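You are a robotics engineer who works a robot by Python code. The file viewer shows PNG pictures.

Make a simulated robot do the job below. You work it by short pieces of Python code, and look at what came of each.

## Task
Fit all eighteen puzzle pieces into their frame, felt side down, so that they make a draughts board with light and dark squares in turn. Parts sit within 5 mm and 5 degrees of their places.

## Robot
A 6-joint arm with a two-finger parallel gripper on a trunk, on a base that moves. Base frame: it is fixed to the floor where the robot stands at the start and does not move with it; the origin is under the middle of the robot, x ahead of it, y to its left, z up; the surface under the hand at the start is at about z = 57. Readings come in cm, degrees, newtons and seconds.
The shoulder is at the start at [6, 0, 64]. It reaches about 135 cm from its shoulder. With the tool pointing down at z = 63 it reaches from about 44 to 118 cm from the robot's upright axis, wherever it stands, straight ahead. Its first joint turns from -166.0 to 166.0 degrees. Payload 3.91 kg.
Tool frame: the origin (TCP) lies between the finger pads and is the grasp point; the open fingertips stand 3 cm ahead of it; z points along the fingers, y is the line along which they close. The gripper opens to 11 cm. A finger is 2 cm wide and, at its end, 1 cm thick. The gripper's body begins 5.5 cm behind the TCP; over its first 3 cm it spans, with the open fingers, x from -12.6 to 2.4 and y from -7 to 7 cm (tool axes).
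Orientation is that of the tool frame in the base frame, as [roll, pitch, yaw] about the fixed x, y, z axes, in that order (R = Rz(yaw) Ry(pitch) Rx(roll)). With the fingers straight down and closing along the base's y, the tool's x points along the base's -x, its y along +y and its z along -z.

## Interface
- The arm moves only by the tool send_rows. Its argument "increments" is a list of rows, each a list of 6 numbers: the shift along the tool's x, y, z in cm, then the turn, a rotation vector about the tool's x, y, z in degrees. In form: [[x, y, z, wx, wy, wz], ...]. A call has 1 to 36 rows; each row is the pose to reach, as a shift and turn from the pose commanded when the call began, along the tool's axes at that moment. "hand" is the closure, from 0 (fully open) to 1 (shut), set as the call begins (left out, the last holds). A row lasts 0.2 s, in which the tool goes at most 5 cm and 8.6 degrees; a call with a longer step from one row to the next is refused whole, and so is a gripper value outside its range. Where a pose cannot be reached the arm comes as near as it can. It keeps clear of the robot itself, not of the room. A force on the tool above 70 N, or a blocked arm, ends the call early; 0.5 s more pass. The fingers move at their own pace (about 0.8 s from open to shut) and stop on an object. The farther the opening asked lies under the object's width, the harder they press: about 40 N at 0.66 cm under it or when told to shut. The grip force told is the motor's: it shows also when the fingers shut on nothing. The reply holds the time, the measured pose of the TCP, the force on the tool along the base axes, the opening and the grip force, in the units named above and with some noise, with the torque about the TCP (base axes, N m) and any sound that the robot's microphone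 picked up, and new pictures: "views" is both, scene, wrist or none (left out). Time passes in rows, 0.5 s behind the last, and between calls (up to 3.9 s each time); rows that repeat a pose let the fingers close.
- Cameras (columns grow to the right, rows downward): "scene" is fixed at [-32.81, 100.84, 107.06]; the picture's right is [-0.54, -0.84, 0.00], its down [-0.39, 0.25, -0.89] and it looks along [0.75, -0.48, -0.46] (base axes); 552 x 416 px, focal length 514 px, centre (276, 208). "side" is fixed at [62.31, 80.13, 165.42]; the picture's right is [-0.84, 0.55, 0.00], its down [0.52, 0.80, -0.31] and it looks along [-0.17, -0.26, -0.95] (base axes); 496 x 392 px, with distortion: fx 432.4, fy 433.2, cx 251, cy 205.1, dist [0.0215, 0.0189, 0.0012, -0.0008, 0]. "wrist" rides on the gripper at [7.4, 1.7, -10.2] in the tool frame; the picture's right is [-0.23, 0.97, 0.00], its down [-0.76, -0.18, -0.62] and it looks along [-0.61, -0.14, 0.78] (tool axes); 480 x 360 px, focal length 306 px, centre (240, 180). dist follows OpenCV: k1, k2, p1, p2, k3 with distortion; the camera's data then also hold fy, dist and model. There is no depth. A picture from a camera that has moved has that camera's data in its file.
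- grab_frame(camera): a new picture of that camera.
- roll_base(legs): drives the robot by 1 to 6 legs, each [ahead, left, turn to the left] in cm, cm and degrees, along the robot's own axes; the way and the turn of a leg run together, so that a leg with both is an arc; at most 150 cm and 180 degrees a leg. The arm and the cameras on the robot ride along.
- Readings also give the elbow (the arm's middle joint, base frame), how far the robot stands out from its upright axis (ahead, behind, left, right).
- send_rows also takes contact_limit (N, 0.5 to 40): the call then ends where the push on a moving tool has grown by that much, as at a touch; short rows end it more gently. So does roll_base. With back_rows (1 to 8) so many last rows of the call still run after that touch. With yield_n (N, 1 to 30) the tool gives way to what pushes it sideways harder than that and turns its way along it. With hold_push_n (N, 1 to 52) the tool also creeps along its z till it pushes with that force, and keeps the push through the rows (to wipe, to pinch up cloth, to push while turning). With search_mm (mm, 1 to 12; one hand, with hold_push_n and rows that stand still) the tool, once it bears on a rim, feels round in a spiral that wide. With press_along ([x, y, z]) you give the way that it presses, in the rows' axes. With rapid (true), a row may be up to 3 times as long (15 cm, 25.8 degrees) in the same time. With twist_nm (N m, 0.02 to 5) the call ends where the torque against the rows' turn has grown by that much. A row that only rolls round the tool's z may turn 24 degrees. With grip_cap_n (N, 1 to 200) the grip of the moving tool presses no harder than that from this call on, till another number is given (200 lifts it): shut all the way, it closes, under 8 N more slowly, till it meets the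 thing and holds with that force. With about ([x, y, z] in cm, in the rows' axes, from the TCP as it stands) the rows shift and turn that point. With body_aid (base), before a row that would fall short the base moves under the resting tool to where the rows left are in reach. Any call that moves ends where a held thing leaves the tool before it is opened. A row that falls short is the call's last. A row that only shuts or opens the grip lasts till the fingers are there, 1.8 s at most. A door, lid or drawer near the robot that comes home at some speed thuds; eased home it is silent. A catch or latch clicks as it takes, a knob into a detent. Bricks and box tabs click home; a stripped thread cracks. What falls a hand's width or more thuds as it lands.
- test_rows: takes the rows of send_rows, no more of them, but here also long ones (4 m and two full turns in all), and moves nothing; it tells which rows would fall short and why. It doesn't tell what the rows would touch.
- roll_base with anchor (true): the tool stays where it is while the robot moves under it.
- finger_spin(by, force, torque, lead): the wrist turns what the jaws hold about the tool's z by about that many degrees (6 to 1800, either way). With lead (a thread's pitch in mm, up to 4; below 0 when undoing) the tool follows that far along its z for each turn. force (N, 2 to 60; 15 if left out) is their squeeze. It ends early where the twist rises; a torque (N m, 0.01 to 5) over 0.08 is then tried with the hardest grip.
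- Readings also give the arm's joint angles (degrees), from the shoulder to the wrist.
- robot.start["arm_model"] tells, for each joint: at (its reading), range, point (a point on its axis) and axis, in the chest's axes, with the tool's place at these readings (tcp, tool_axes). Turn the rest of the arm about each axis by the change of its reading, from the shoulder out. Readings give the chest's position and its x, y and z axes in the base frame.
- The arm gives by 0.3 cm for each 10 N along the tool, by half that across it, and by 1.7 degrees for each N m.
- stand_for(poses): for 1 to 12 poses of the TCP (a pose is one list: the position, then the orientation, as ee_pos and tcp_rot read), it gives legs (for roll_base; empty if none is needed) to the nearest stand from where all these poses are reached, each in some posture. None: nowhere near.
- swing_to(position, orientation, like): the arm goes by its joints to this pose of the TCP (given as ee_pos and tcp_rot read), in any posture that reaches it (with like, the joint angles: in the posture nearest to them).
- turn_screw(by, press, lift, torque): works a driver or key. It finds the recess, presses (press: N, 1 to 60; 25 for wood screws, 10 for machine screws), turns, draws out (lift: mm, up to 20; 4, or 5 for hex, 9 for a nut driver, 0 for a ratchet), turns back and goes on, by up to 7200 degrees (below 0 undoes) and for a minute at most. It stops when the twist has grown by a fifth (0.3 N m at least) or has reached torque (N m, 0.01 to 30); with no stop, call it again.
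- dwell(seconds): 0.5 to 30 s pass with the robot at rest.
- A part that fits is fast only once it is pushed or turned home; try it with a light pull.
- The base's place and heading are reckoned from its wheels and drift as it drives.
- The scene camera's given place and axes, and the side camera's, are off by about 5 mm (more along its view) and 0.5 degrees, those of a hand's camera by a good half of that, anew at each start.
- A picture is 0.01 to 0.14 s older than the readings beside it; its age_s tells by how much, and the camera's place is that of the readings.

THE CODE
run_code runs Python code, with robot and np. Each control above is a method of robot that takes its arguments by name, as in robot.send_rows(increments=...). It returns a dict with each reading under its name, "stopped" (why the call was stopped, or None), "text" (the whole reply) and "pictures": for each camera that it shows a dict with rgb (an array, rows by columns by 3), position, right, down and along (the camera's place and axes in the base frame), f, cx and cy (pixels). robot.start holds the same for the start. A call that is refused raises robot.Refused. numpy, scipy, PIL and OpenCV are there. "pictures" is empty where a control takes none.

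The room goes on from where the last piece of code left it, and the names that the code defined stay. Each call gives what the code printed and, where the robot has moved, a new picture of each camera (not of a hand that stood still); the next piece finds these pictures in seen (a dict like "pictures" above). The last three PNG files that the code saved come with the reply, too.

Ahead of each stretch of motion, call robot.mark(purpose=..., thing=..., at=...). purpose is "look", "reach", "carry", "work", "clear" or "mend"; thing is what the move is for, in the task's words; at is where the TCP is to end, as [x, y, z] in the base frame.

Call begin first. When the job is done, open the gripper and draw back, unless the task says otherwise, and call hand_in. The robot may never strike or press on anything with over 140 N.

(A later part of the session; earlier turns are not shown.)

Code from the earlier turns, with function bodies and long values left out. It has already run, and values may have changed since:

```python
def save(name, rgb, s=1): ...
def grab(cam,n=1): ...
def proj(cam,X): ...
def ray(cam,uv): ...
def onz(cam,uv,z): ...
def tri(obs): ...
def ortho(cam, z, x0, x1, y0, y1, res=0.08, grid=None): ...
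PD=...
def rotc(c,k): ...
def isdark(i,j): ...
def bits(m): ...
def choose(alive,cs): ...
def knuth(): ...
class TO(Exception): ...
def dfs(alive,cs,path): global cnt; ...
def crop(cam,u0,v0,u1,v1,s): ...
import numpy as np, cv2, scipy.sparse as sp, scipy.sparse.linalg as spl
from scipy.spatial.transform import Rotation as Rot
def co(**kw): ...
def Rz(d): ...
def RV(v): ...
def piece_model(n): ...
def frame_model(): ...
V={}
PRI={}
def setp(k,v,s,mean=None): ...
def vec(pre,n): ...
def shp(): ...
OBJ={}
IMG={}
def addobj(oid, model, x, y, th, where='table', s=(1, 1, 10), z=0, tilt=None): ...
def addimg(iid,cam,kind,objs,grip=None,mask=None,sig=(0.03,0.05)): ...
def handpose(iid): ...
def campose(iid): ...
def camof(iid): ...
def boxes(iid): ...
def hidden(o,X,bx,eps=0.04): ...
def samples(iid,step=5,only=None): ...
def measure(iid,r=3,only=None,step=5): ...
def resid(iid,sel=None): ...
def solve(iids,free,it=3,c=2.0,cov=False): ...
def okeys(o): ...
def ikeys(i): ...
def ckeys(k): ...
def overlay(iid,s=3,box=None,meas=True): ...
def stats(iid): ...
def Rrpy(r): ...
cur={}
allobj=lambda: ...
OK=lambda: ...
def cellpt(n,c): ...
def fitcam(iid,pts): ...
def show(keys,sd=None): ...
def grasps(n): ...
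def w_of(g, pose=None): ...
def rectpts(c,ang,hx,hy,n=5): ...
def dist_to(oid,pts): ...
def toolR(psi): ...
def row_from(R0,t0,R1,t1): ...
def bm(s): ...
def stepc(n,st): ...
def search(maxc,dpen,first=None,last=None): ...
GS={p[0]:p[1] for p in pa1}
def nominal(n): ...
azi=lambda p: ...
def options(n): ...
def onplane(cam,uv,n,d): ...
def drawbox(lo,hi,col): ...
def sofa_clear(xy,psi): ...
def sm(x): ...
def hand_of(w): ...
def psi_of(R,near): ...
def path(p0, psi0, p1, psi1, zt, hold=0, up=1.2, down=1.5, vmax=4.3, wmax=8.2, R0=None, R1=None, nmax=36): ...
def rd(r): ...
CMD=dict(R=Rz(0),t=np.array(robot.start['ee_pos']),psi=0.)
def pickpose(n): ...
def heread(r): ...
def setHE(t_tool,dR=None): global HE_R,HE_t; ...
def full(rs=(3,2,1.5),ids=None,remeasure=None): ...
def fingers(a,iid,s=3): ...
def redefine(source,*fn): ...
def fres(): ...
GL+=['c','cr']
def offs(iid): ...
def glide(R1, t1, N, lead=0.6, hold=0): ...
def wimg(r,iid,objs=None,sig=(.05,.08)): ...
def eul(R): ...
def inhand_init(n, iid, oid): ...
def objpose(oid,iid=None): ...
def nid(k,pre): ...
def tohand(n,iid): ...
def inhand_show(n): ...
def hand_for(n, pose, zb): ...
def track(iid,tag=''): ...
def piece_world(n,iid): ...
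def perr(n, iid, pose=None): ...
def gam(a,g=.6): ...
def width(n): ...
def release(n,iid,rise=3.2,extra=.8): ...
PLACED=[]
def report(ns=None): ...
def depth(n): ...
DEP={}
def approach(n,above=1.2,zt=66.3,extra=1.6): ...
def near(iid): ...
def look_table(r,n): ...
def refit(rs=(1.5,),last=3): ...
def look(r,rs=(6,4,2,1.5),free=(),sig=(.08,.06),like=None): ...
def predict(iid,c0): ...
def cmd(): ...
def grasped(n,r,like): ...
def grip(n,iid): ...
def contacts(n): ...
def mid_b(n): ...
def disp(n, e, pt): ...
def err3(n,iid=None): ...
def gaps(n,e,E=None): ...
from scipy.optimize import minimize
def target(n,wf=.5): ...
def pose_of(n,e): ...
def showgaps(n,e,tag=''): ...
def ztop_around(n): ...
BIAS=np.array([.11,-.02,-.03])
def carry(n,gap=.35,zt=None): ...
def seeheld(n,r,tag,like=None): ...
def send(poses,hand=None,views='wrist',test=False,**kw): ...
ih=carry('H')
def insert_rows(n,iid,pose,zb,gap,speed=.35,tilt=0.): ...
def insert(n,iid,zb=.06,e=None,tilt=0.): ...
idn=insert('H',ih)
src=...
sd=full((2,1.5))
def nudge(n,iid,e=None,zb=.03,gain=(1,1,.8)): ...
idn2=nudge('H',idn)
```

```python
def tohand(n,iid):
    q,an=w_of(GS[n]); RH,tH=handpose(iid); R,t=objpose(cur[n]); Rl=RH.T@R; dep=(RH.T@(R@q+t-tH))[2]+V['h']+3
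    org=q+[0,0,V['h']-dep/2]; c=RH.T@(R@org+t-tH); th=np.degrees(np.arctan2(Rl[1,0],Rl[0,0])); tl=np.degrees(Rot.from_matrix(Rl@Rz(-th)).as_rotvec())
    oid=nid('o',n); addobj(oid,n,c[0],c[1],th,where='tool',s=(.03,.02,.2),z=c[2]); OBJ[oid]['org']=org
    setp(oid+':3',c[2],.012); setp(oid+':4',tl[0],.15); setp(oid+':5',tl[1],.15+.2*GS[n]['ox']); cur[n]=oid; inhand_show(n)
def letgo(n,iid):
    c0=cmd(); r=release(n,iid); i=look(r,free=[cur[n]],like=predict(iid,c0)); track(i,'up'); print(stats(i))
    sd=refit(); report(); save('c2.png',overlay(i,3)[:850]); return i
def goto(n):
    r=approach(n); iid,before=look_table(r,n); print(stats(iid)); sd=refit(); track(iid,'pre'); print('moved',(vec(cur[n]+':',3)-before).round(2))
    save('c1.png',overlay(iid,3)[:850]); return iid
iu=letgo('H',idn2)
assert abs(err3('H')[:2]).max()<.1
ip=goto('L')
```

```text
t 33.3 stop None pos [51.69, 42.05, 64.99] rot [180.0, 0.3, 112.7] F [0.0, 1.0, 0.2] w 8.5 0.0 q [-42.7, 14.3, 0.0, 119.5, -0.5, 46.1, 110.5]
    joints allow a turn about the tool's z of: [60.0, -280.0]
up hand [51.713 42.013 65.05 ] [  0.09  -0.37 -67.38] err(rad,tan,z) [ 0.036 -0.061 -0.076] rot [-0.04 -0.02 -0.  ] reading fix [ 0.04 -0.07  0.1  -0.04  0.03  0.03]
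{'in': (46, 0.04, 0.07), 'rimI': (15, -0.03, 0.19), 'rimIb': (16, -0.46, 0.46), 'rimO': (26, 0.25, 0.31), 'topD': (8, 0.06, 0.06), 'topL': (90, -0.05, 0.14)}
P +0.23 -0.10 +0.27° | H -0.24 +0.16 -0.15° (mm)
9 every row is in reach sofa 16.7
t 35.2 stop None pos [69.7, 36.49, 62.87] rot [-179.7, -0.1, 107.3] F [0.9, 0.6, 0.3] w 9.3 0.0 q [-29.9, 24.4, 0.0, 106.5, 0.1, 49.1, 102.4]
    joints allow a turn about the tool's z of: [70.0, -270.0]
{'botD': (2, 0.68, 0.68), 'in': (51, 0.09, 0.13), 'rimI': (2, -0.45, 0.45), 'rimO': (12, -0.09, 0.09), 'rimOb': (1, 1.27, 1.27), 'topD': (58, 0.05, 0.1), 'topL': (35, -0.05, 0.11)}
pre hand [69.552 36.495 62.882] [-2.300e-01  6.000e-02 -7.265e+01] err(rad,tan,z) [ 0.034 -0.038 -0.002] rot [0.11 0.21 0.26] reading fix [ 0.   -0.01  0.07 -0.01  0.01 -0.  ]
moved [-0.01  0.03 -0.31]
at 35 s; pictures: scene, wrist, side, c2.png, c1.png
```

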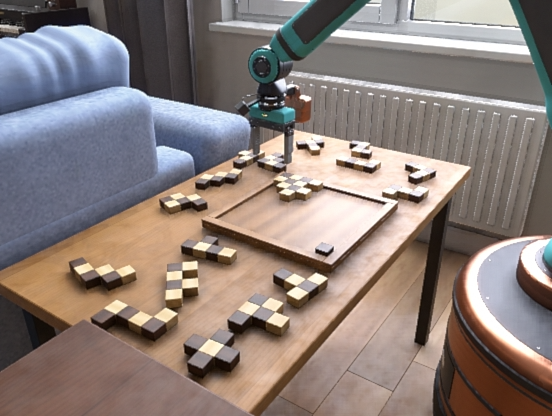

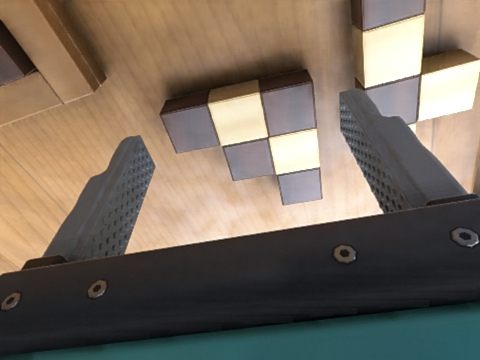

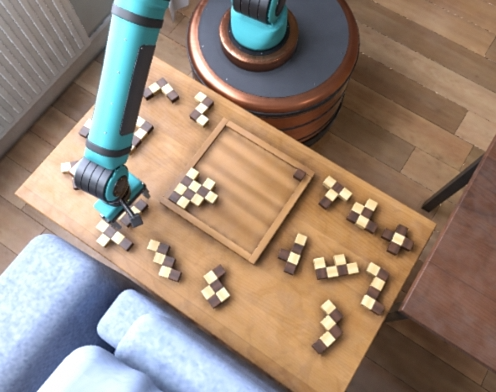

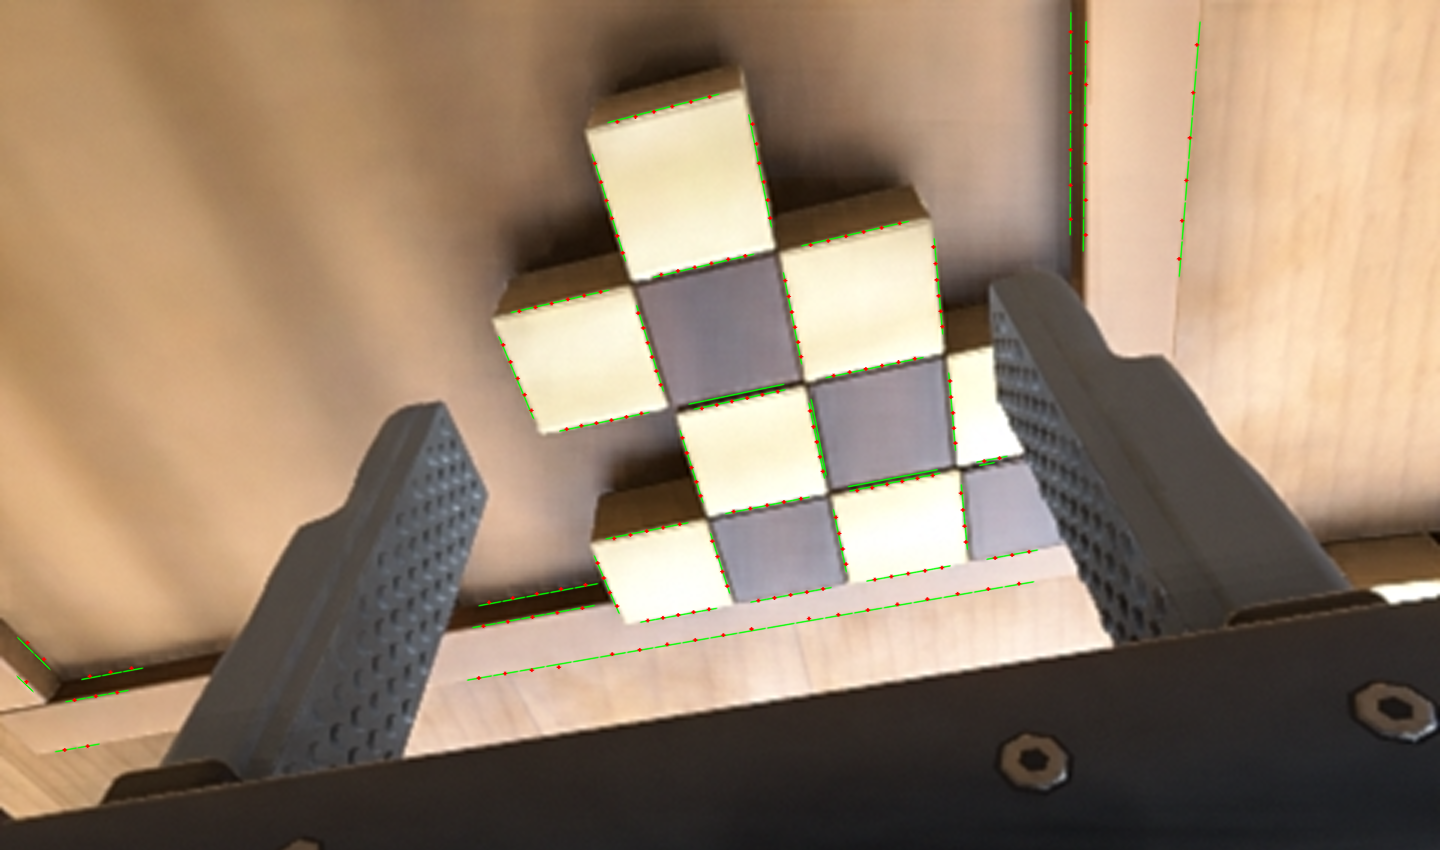

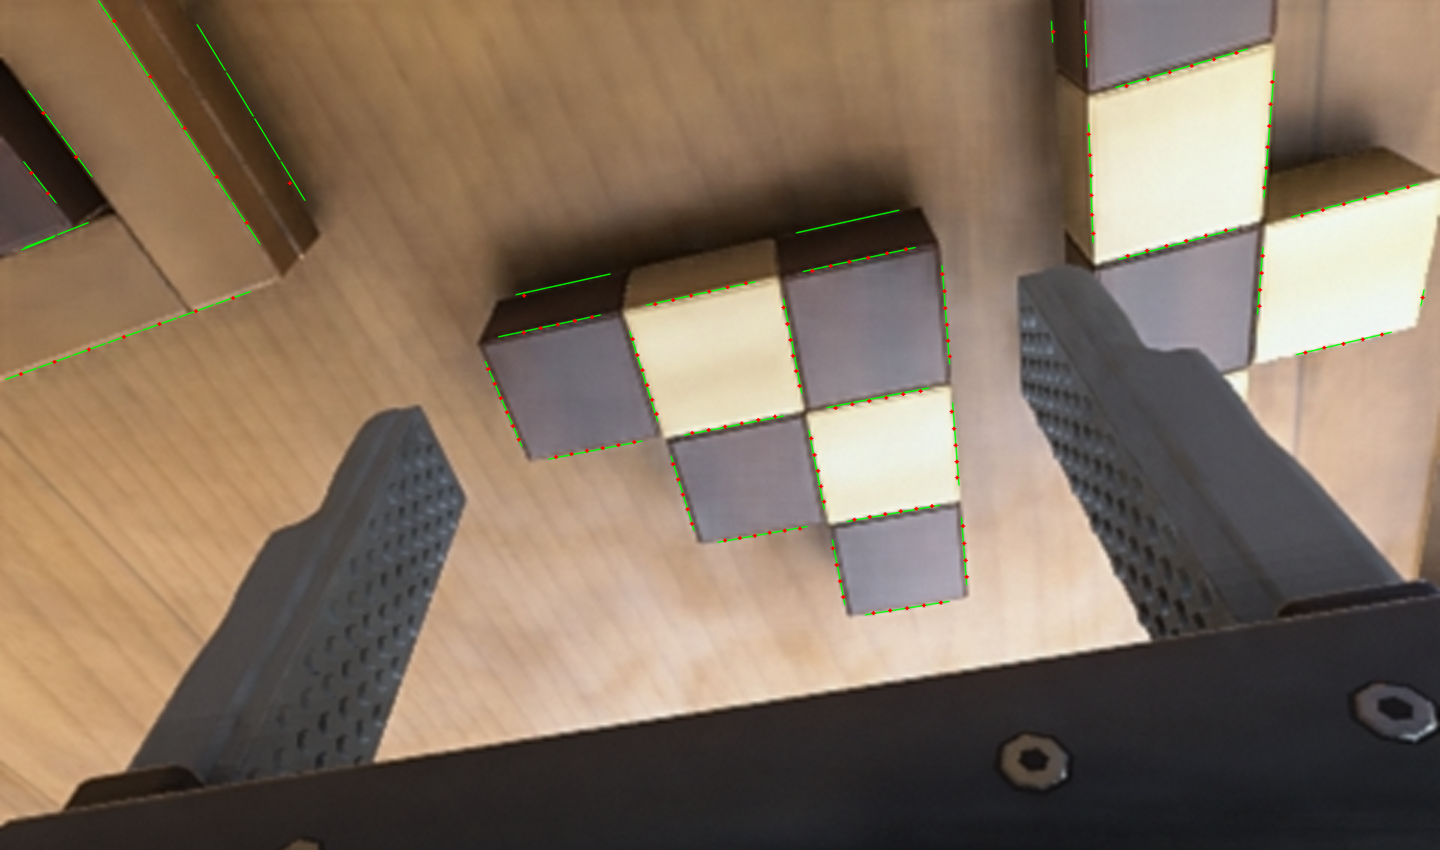

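```python
def finger_room(n,extra=1.6):
    c,ps=pickpose(n); d=Rz(ps)[:,1]
    pts=np.vstack([rectpts(c+s*d*((width(n)+extra)/2+.55),ps,1.0,.55) for s in(1,-1)])
    return min((dist_to(o,pts),o) for o in allobj() if o!=cur[n])
def grip(n,iid):
    fr=finger_room(n); print('finger room',fr); assert fr[0]>.25
    c,ps=pickpose(n); Rm,tm=handpose(iid); tgt=np.array([c[0],c[1],V['zt']+V['h']-DEP.get(n,depth(n))+3]); c0=cmd()
    dps=ps-psi_of(Rm,ps); base=psi_of(CMD['R'],ps)
    R1=Rz((ps+base+dps)/2); dt=.5*(CMD['t']-tm)+.5*(-Rz(azi(tm))@BIAS)
    r=send(glide(R1,tgt+dt,4,lead=.5),views='none'); CMD['psi']=ps; rd(r)
    assert r['stopped'] is None and abs(r['ft_force'][2])<3
    r=send([cmd()]*2,hand=hand_of(width(n)-.8)); rd(r)
    assert abs(r['grip_width']-width(n)+.1)<.15
    i=grasped(n,r,predict(iid,c0)); track(i,'grip'); print(stats(i)); save('c2.png',overlay(i,3)[:850]); return i
BIAS=np.array([.10,-.025,-.05])
def after_hover(n,ih):
    sd=refit(); report(); inhand_show(n); showgaps(n,err3(n,ih),'hover')
ig=grip('L',ip); ih=carry('L'); after_hover('L',ih)
```

```text
finger room (np.float64(0.4136781554076938), 'K0')
t 36.3 stop None pos [69.44, 36.39, 60.89] rot [-179.7, -0.1, 106.8] F [0.0, -0.2, 0.2] w 9.3 0.0 q [-29.9, 25.5, 0.0, 107.2, 0.1, 47.3, 103.0]
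    joints allow a turn about the tool's z of: [70.0, -270.0]
t 37.4 stop None pos [69.45, 36.39, 60.88] rot [-180.0, -0.3, 106.9] F [0.1, 0.7, -0.1] w 7.62 39.3 q [-29.8, 25.4, 0.0, 107.4, 0.4, 47.0, 102.8]
    mean force: [0.07, -0.09, -0.32]
    joints allow a turn about the tool's z of: [70.0, -270.0]
in hand: xy [ 0.042 -0.024] depth 0.750 yaw 0.07 tilt [ 0.18 -0.2 ]
grip hand [69.507 36.473 60.924] [ -0.18   0.2  -73.21] err(rad,tan,z) [ 0.053 -0.081 -0.026] rot [0.24 0.13 0.14] reading fix [ 0.08  0.03 -0.05  0.03  0.03  0.  ]
{'botD': (4, 0.59, 0.59), 'in': (53, 0.1, 0.13), 'rimO': (10, -0.11, 0.11), 'topD': (41, -0.09, 0.16), 'topL': (30, -0.1, 0.16)}
target err mm -0.08 +0.13 -0.05° gaps: +u 0.92(W) -u 0.93(H) -v 0.83(H)
13 every row is in reach sofa 16.2
t 40.2 stop None pos [52.22, 48.04, 64.03] rot [-179.7, 0.0, 112.6] F [1.6, 0.8, -0.7] w 7.62 39.3 q [-46.0, 18.4, 0.0, 114.5, 0.1, 47.2, 113.5]
    joints allow a turn about the tool's z of: [60.0, -280.0]
hover hand [52.207 47.895 64.054] [-3.700e-01 -5.000e-02 -6.757e+01] err(rad,tan,z) [ 0.121 -0.073 -0.165] rot [-0.16  0.28 -0.14] reading fix [ 0.08  0.06 -0.07  0.01 -0.01 -0.  ]
in hand: xy [ 0.04  -0.026] depth 0.750 yaw 0.04 tilt [ 0.29 -0.24]
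{'botD': (14, 0.47, 0.47), 'in': (50, 0.06, 0.09), 'rimI': (3, 0.34, 0.34), 'rimO': (5, 0.84, 0.84), 'topD': (32, 0.02, 0.19), 'topL': (30, 0.03, 0.14)}
now z 1.94 tilt [-0.29  0.08] err mm +0.14 -0.42 -0.22° gaps: +u 0.62(W) -u 1.10(H) -v 0.34(H)
P +0.23 -0.12 +0.29° | H -0.22 +0.14 -0.13° (mm)
in hand: xy [ 0.041 -0.023] depth 0.746 yaw 0.05 tilt [ 0.28 -0.22]
hover err mm +0.14 -0.45 -0.22° gaps: +u 0.62(W) -u 1.08(H) -v 0.28(H)
at 40 s; pictures: scene, wrist, side, c2.png, c1.png
```

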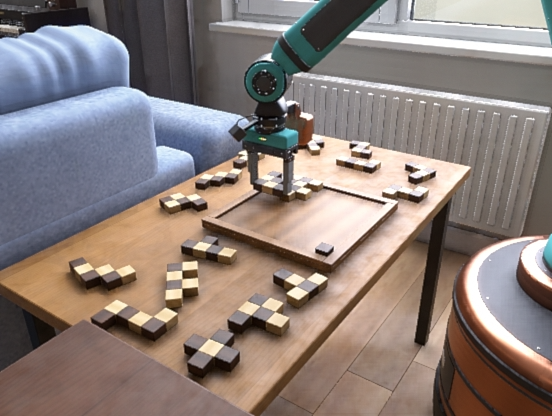

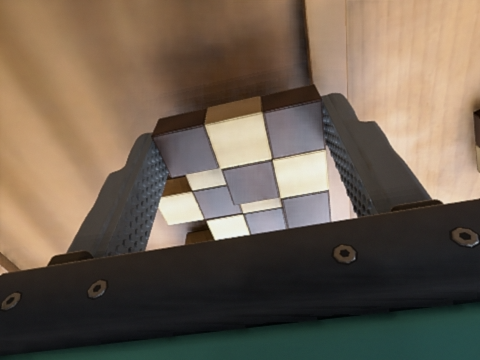

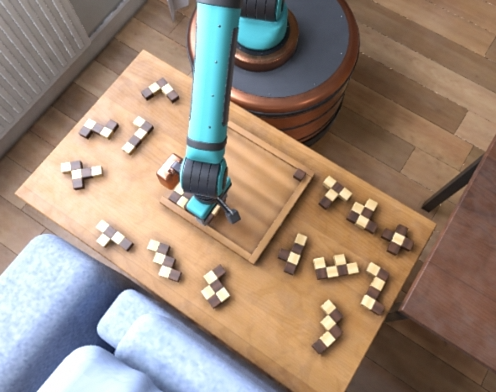

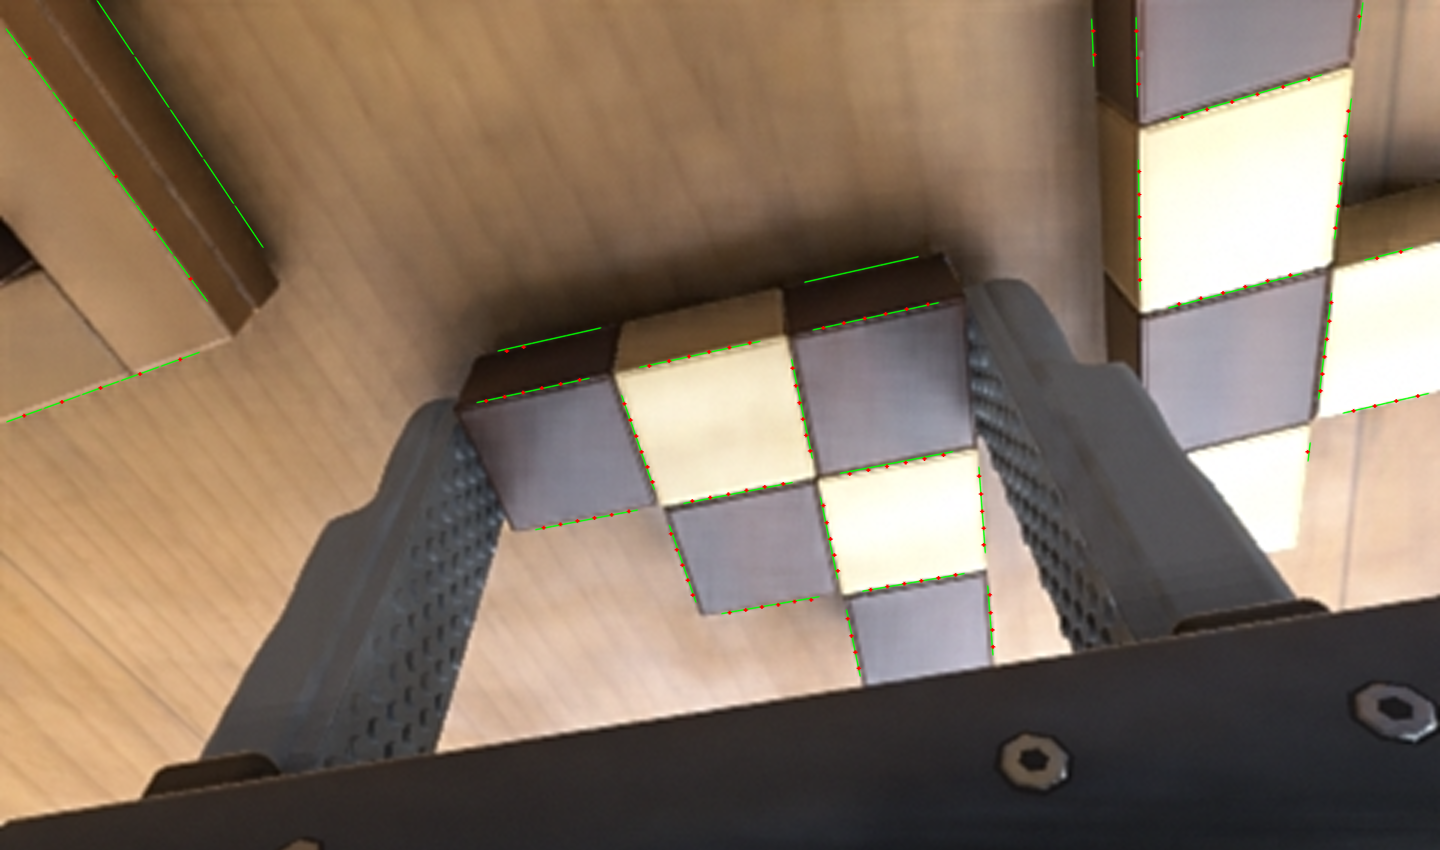

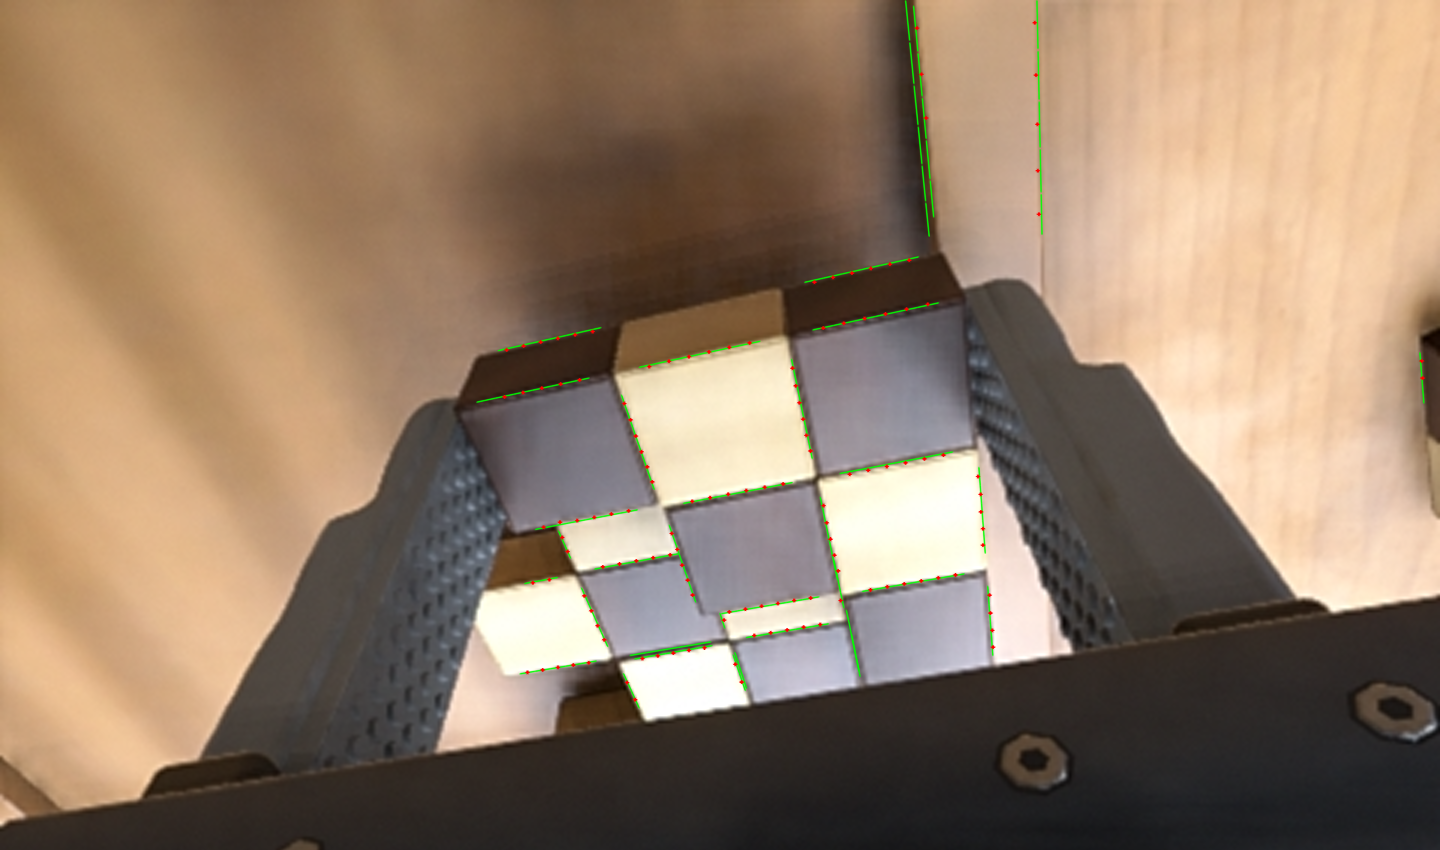

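```python
YB=.04
def insert_rows(n,iid,pose,zb,gap,speed=.35,tilt=0.,mix=.5):
    Rm,tm=handpose(iid); R,t=objpose(cur[n],iid); m=np.r_[np.mean(PD[n][3],0)*V['p'],0]
    rv=Rot.from_matrix(Rz(pose[2])@R.T).as_rotvec(); rv[:2]*=tilt; dR=Rot.from_rotvec(rv).as_matrix()
    d=(Rz(pose[2])@m+[pose[0],pose[1],zb])-(dR@(R@m+t-tm)+tm)
    R0,t0=CMD['R'],CMD['t']; o=[]
    d+=mix*((tm-t0)-Rz(azi(tm))@BIAS); rv[2]+=1.3*mix*(Rot.from_matrix(Rm@R0.T).as_rotvec()[2]-np.radians(YB))
    print('correction',(Rz(-V['frame:2'])@d).round(3),np.degrees(rv).round(2))
    H=-d[2]; g0=min(gap*.6,H); zs=[g0*.45,g0]; m=int(np.ceil((H-g0)/speed-1e-6))
    if m>0:
        m+=1; wts=np.ones(m); wts[-1]=.5; wts[0]=.5; zs+=list(g0+(H-g0)*np.cumsum(wts)/wts.sum())
    for i,z in enumerate(zs):
        s=[.7,1][min(i,1)]; o.append((Rot.from_rotvec(rv*s).as_matrix()@R0,t0+[d[0]*s,d[1]*s,-z]))
    return o+[o[-1]]
def after_down(n,i):
    sd=refit(); report(); showgaps(n,err3(n,i),'down z %.2f'%perr(n,i)[0][2])
idn=insert('L',ih,zb=.05); after_down('L',idn)
```

```text
target err mm -0.07 +0.12 -0.04° gaps: +u 0.93(W) -u 0.93(H) -v 0.83(H)
correction [-0.014  0.035 -1.936] [0.   0.   0.05]
t 42.4 stop None pos [52.19, 47.89, 62.16] rot [-179.7, 0.1, 112.6] F [-0.6, 0.2, -0.9] w 7.62 39.0 q [-46.1, 19.6, 0.0, 115.2, 0.1, 45.3, 113.6]
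    joints allow a turn about the tool's z of: [60.0, -280.0]
down hand [52.171 47.961 62.157] [-4.000e-01 -4.000e-02 -6.757e+01] err(rad,tan,z) [ 0.143 -0.039 -0.127] rot [-0.13  0.3  -0.2 ] reading fix [ 0.02 -0.11  0.07 -0.01  0.    0.01]
in hand: xy [ 0.042 -0.023] depth 0.747 yaw 0.11 tilt [ 0.24 -0.32]
{'in': (48, 0.14, 0.16), 'rimI': (5, 0.34, 0.34), 'rimO': (5, 0.98, 0.98), 'topD': (16, -0.12, 0.14), 'topL': (39, 0.07, 0.19)}
now z 0.03 tilt [-0.36  0.16] err mm +0.18 +0.33 -0.16° gaps: +u 0.62(W) -u 1.16(H) -v 1.09(H)
P +0.21 -0.08 +0.30° | H -0.25 +0.19 -0.11° (mm)
down z 0.03 err mm +0.17 +0.42 -0.18° gaps: +u 0.59(W) -u 1.15(H) -v 1.09(H)
at 42 s; pictures: scene, wrist, side, c1.png
```

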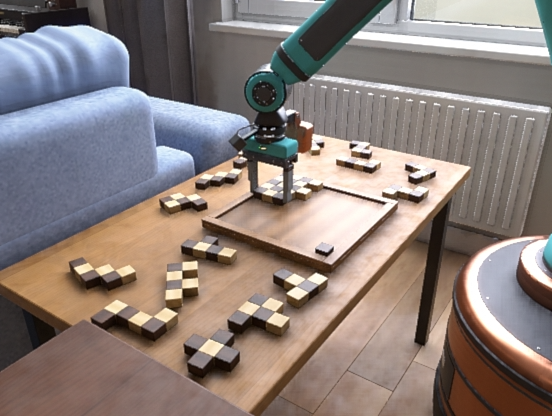

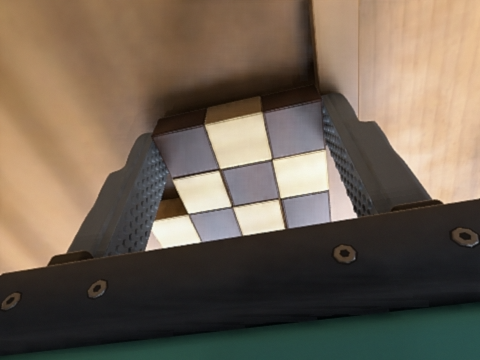

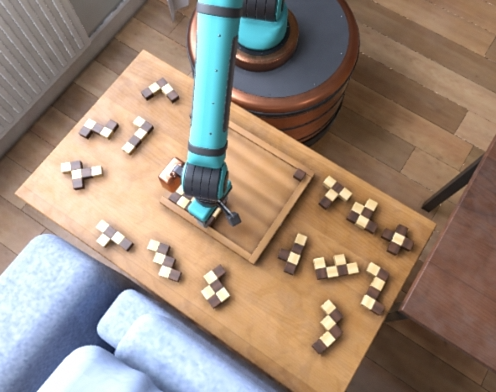

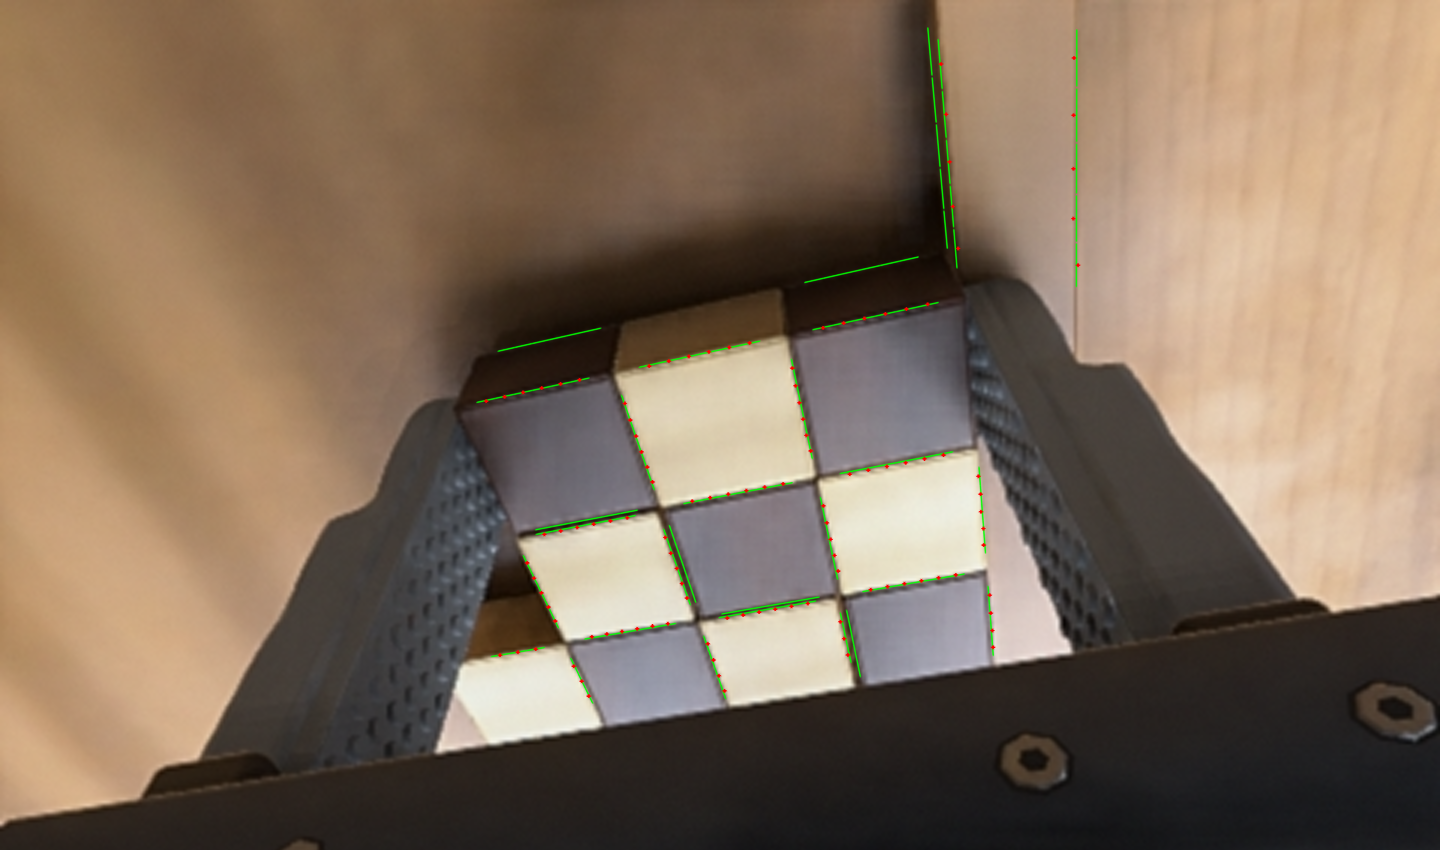

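```python
WF={'E':4,'D':3,'M':3,'C':2}
def target(n,final=False):
    E={m:err3(m) for m in PLACED if m!=n} or {'-':None}
    wt=(lambda m,pl:.4 if pl else WF.get(m,1)) if final else (lambda m,pl:1 if pl else .2*WF.get(m,1))
    def f(x):
        e=x*[.1,.1,1]; return sum(wt(m,pl)*np.exp(-g/.025) for g,m,pl,d in gaps(n,e,E))+.15*(x[0]**2+x[1]**2)+1.*x[2]**2
    return minimize(f,np.zeros(3),method='Nelder-Mead',options=dict(xatol=1e-3,fatol=1e-5,initial_simplex=np.vstack([np.zeros(3),.2*np.eye(3)]))).x*[.1,.1,1]
def fgaps(n,e):
    d={}
    for g,m,pl,dd in gaps(n,e):
        if not pl: d[m]=min(d.get(m,9),g)
    return {m:round(float(g*10),2) for m,g in d.items()}
ef=target('L',True); showgaps('L',ef,'final'); print(fgaps('L',ef),fgaps('L',err3('L',idn)))
idn=nudge('L',idn,ef,gain=(.7,.9,.3))
print(fgaps('L',err3('L',idn)))
```

```text
final err mm +0.12 -0.12 -0.01° gaps: +u 0.73(W) -u 1.14(H) -v 0.51(H)
{'D': 0.98, 'E': 0.97, 'R': 0.97} {'D': 1.04, 'E': 0.29, 'R': 0.38}
nudge [-0.005 -0.049  0.   ] 0.05
t 42.9 stop None pos [52.19, 47.89, 62.19] rot [-179.7, 0.0, 112.6] F [-0.3, -0.3, -0.7] w 7.62 39.8 q [-46.1, 19.6, 0.0, 115.2, 0.1, 45.3, 113.6]
    joints allow a turn about the tool's z of: [60.0, -280.0]
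nudge hand [52.166 47.968 62.171] [-3.700e-01 -3.000e-02 -6.757e+01] err(rad,tan,z) [ 0.169  0.012 -0.112] rot [-0.13  0.27 -0.25] reading fix [ 0.02 -0.09  0.06 -0.01  0.    0.01]
in hand: xy [ 0.043 -0.024] depth 0.746 yaw 0.10 tilt [ 0.23 -0.32]
{'botD': (1, 0.81, 0.81), 'in': (48, 0.12, 0.14), 'rimI': (5, 0.28, 0.28), 'rimO': (5, 0.92, 0.92), 'topD': (16, -0.11, 0.12), 'topL': (40, 0.08, 0.19)}
now z 0.05 tilt [-0.35  0.14] err mm +0.15 +0.37 -0.17° gaps: +u 0.62(W) -u 1.14(H) -v 1.06(H)
{'D': 1.02, 'E': 0.35, 'R': 0.43}
at 43 s; pictures: scene, wrist, side, c1.png
```

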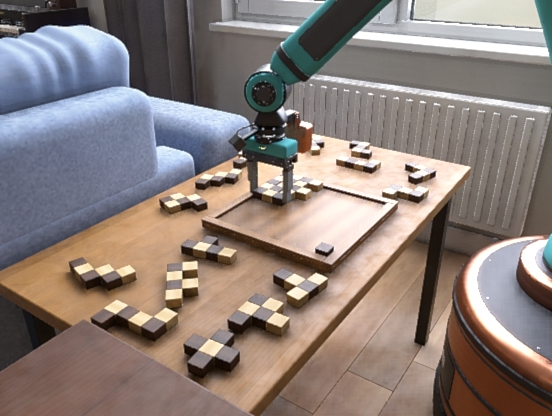

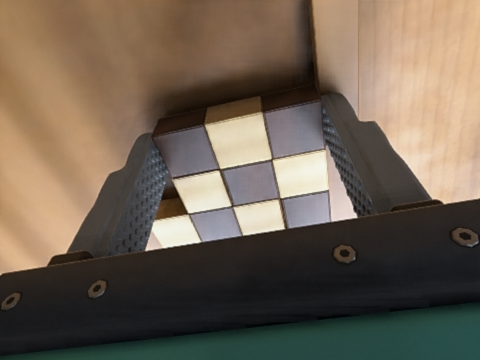

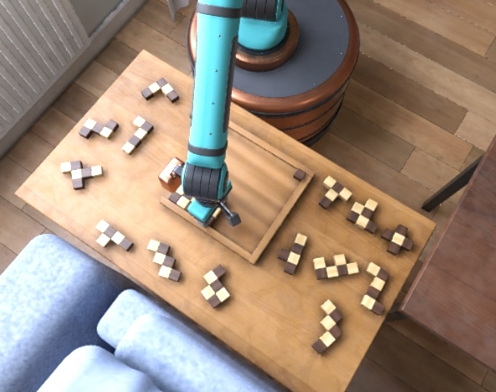

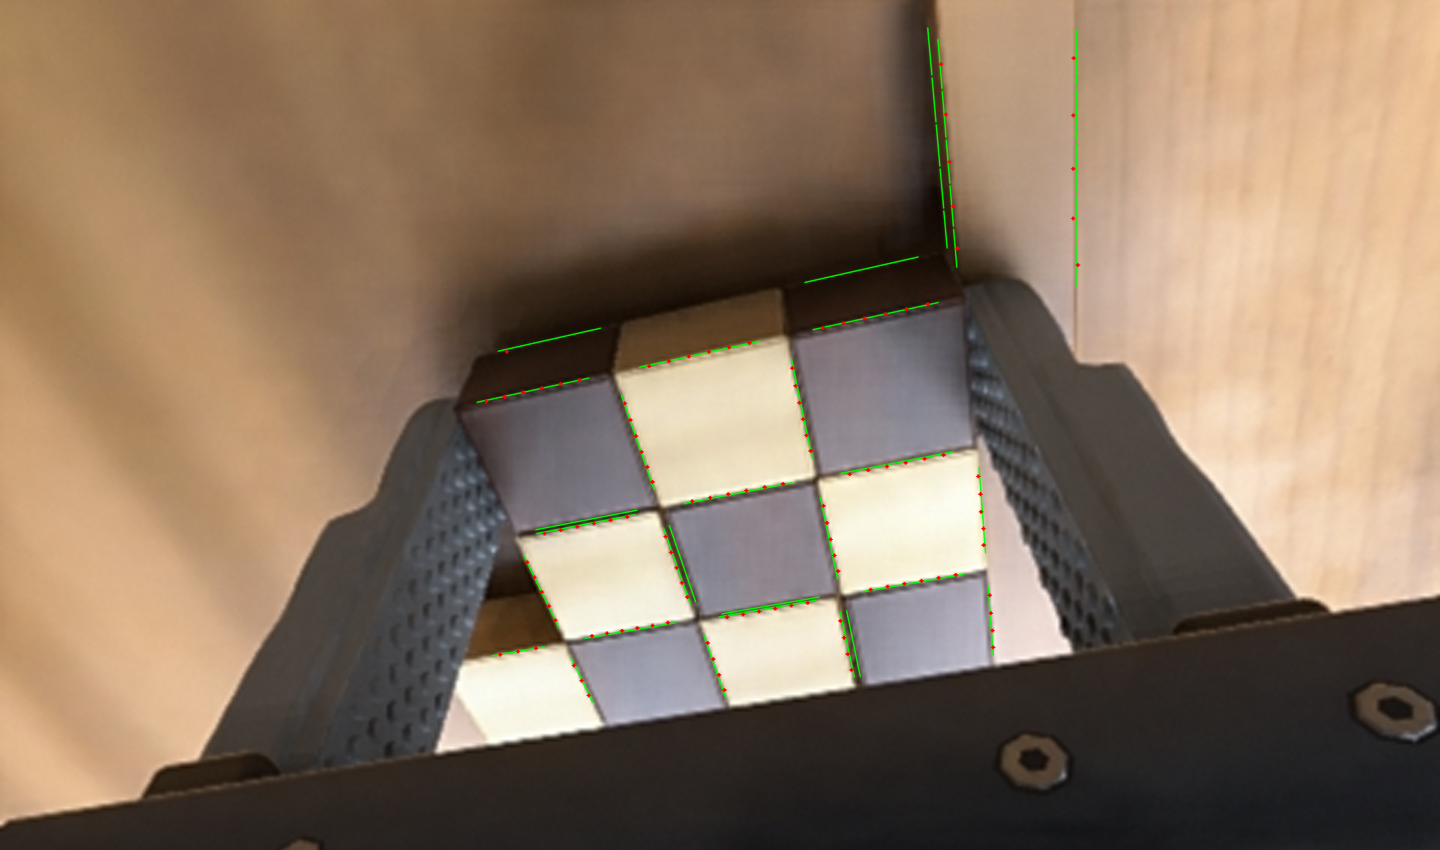

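```python
def step(n,iid,du,dv,dz=0,da=0,rows=2,tag='step',**kw):
    c0=cmd(); d=Rz(V['frame:2'])@[du,dv,dz]
    r=send([(Rz(da)@c0[0],c0[1]+d)]*rows,contact_limit=kw.pop('contact_limit',4),**kw); rd(r)
    return seeheld(n,r,tag,like=predict(iid,c0) if r['stopped'] is None else None)
idn=step('L',idn,0.01,-.04)
print(fgaps('L',err3('L',idn)))
```

```text
t 43.6 stop None pos [52.11, 47.8, 62.12] rot [-179.7, 0.0, 112.6] F [-1.2, -0.3, -0.6] w 7.62 39.2 q [-46.1, 19.6, 0.0, 115.3, 0.1, 45.2, 113.6]
    joints allow a turn about the tool's z of: [60.0, -280.0]
step hand [52.106 47.899 62.16 ] [-2.30e-01 -1.00e-02 -6.74e+01] err(rad,tan,z) [ 0.084  0.048 -0.123] rot [-0.17  0.14 -0.08] reading fix [-0.05  0.01  0.   -0.01  0.01  0.01]
in hand: xy [ 0.043 -0.023] depth 0.747 yaw 0.10 tilt [ 0.24 -0.32]
{'in': (48, 0.09, 0.15), 'rimI': (5, 0.45, 0.45), 'rimO': (5, 0.75, 0.75), 'topD': (12, -0.11, 0.14), 'topL': (41, 0.06, 0.18)}
now z 0.04 tilt [-0.33 -0.01] err mm -0.51 +0.00 +0.01° gaps: +u 1.36(W) -u 0.51(H) -v 0.62(H)
{'D': 0.34, 'E': 0.86, 'R': 0.85}
at 44 s; pictures: scene, wrist, side, c1.png
```

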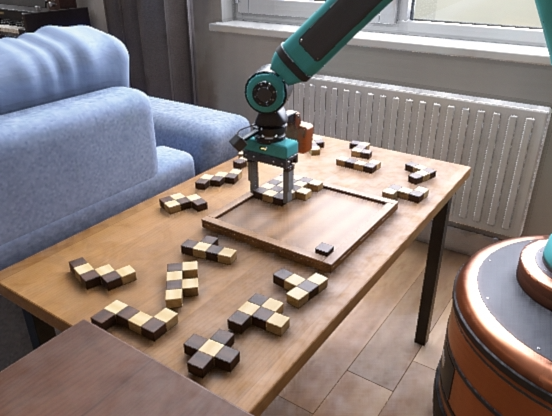

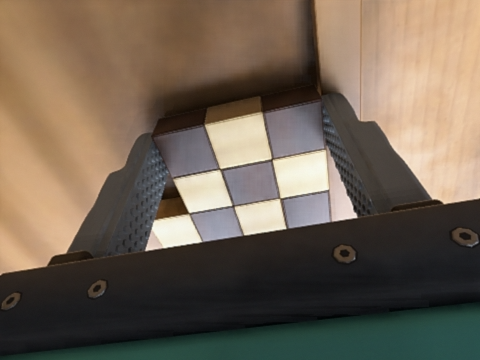

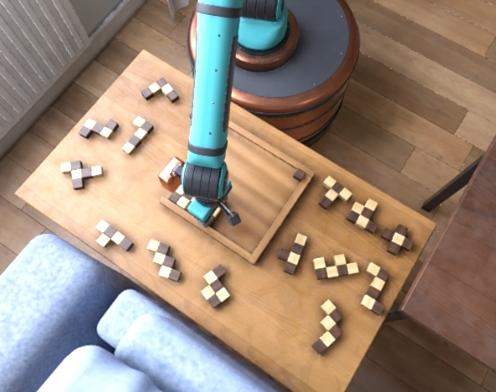

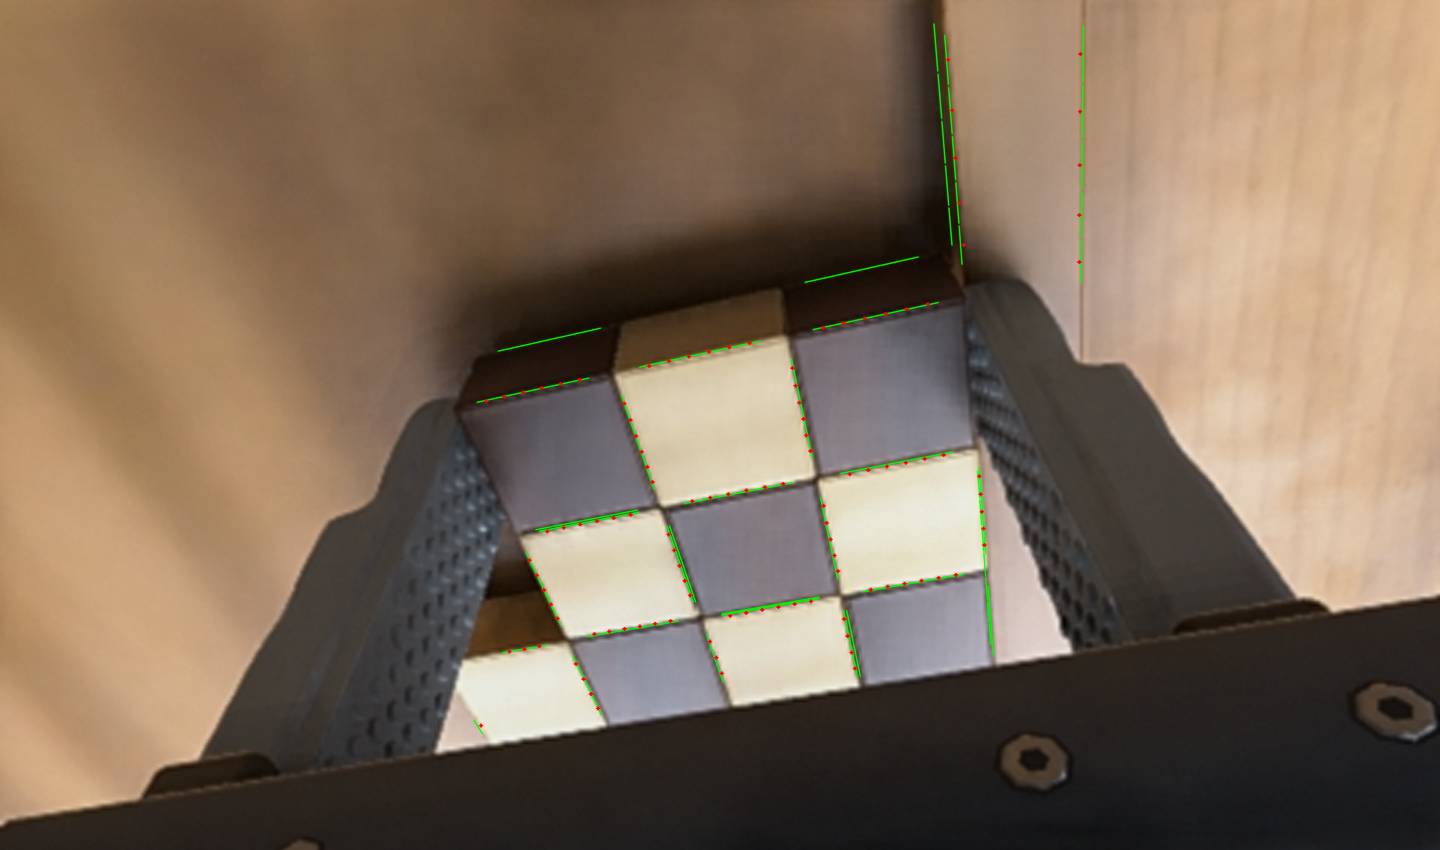

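```python
iu=letgo('L',idn)
assert abs(err3('L')[:2]).max()<.1
ip=goto('R'); print(finger_room('R'))
```

```text
t 45.7 stop None pos [52.13, 47.73, 65.26] rot [179.8, -0.2, 112.5] F [0.2, 0.1, -0.1] w 8.52 0.1 q [-46.0, 17.4, 0.0, 114.3, 0.2, 47.9, 113.4]
    joints allow a turn about the tool's z of: [60.0, -280.0]
up hand [52.171 47.818 65.42 ] [ 4.000e-02  3.200e-01 -6.754e+01] err(rad,tan,z) [ 0.071 -0.055 -0.064] rot [ 0.02 -0.25 -0.22] reading fix [-0.01  0.05 -0.05 -0.01  0.04  0.02]
{'botD': (6, 1.32, 1.32), 'in': (59, 0.08, 0.08), 'rimI': (1, -0.23, 0.23), 'rimIb': (4, -0.27, 0.27), 'rimO': (11, 0.26, 0.26), 'topD': (17, 0.0, 0.06), 'topL': (80, -0.07, 0.14)}
P +0.22 -0.08 +0.30° | H -0.25 +0.18 -0.13° | L -0.50 +0.10 -0.13° (mm)
15 every row is in reach sofa 21.2
t 48.9 stop None pos [39.25, 20.22, 62.89] rot [179.7, -0.1, -161.9] F [0.6, -0.5, -0.5] w 4.17 0.0 q [-31.3, -3.5, 0.0, 145.0, 0.5, 38.4, 12.8]
    joints allow a turn about the tool's z of: [160.0, -180.0]
{'botD': (21, 0.07, 0.08), 'in': (43, 0.09, 0.11), 'rimI': (15, 0.2, 0.21), 'rimO': (16, 0.15, 0.17), 'rimOb': (1, 0.93, 0.93), 'topD': (43, 0.22, 0.24), 'topL': (50, -0.1, 0.2)}
pre hand [39.059 20.268 62.91 ] [ 0.26  0.18 18.13] err(rad,tan,z) [0.015 0.016 0.041] rot [0.29 0.12 0.04] reading fix [-0.08  0.06  0.01  0.   -0.01  0.04]
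moved [-0.02 -0.   -0.22]
(np.float64(3.7120948407014733), 'frame')
at 49 s; pictures: scene, wrist, side, c2.png, c1.png
```

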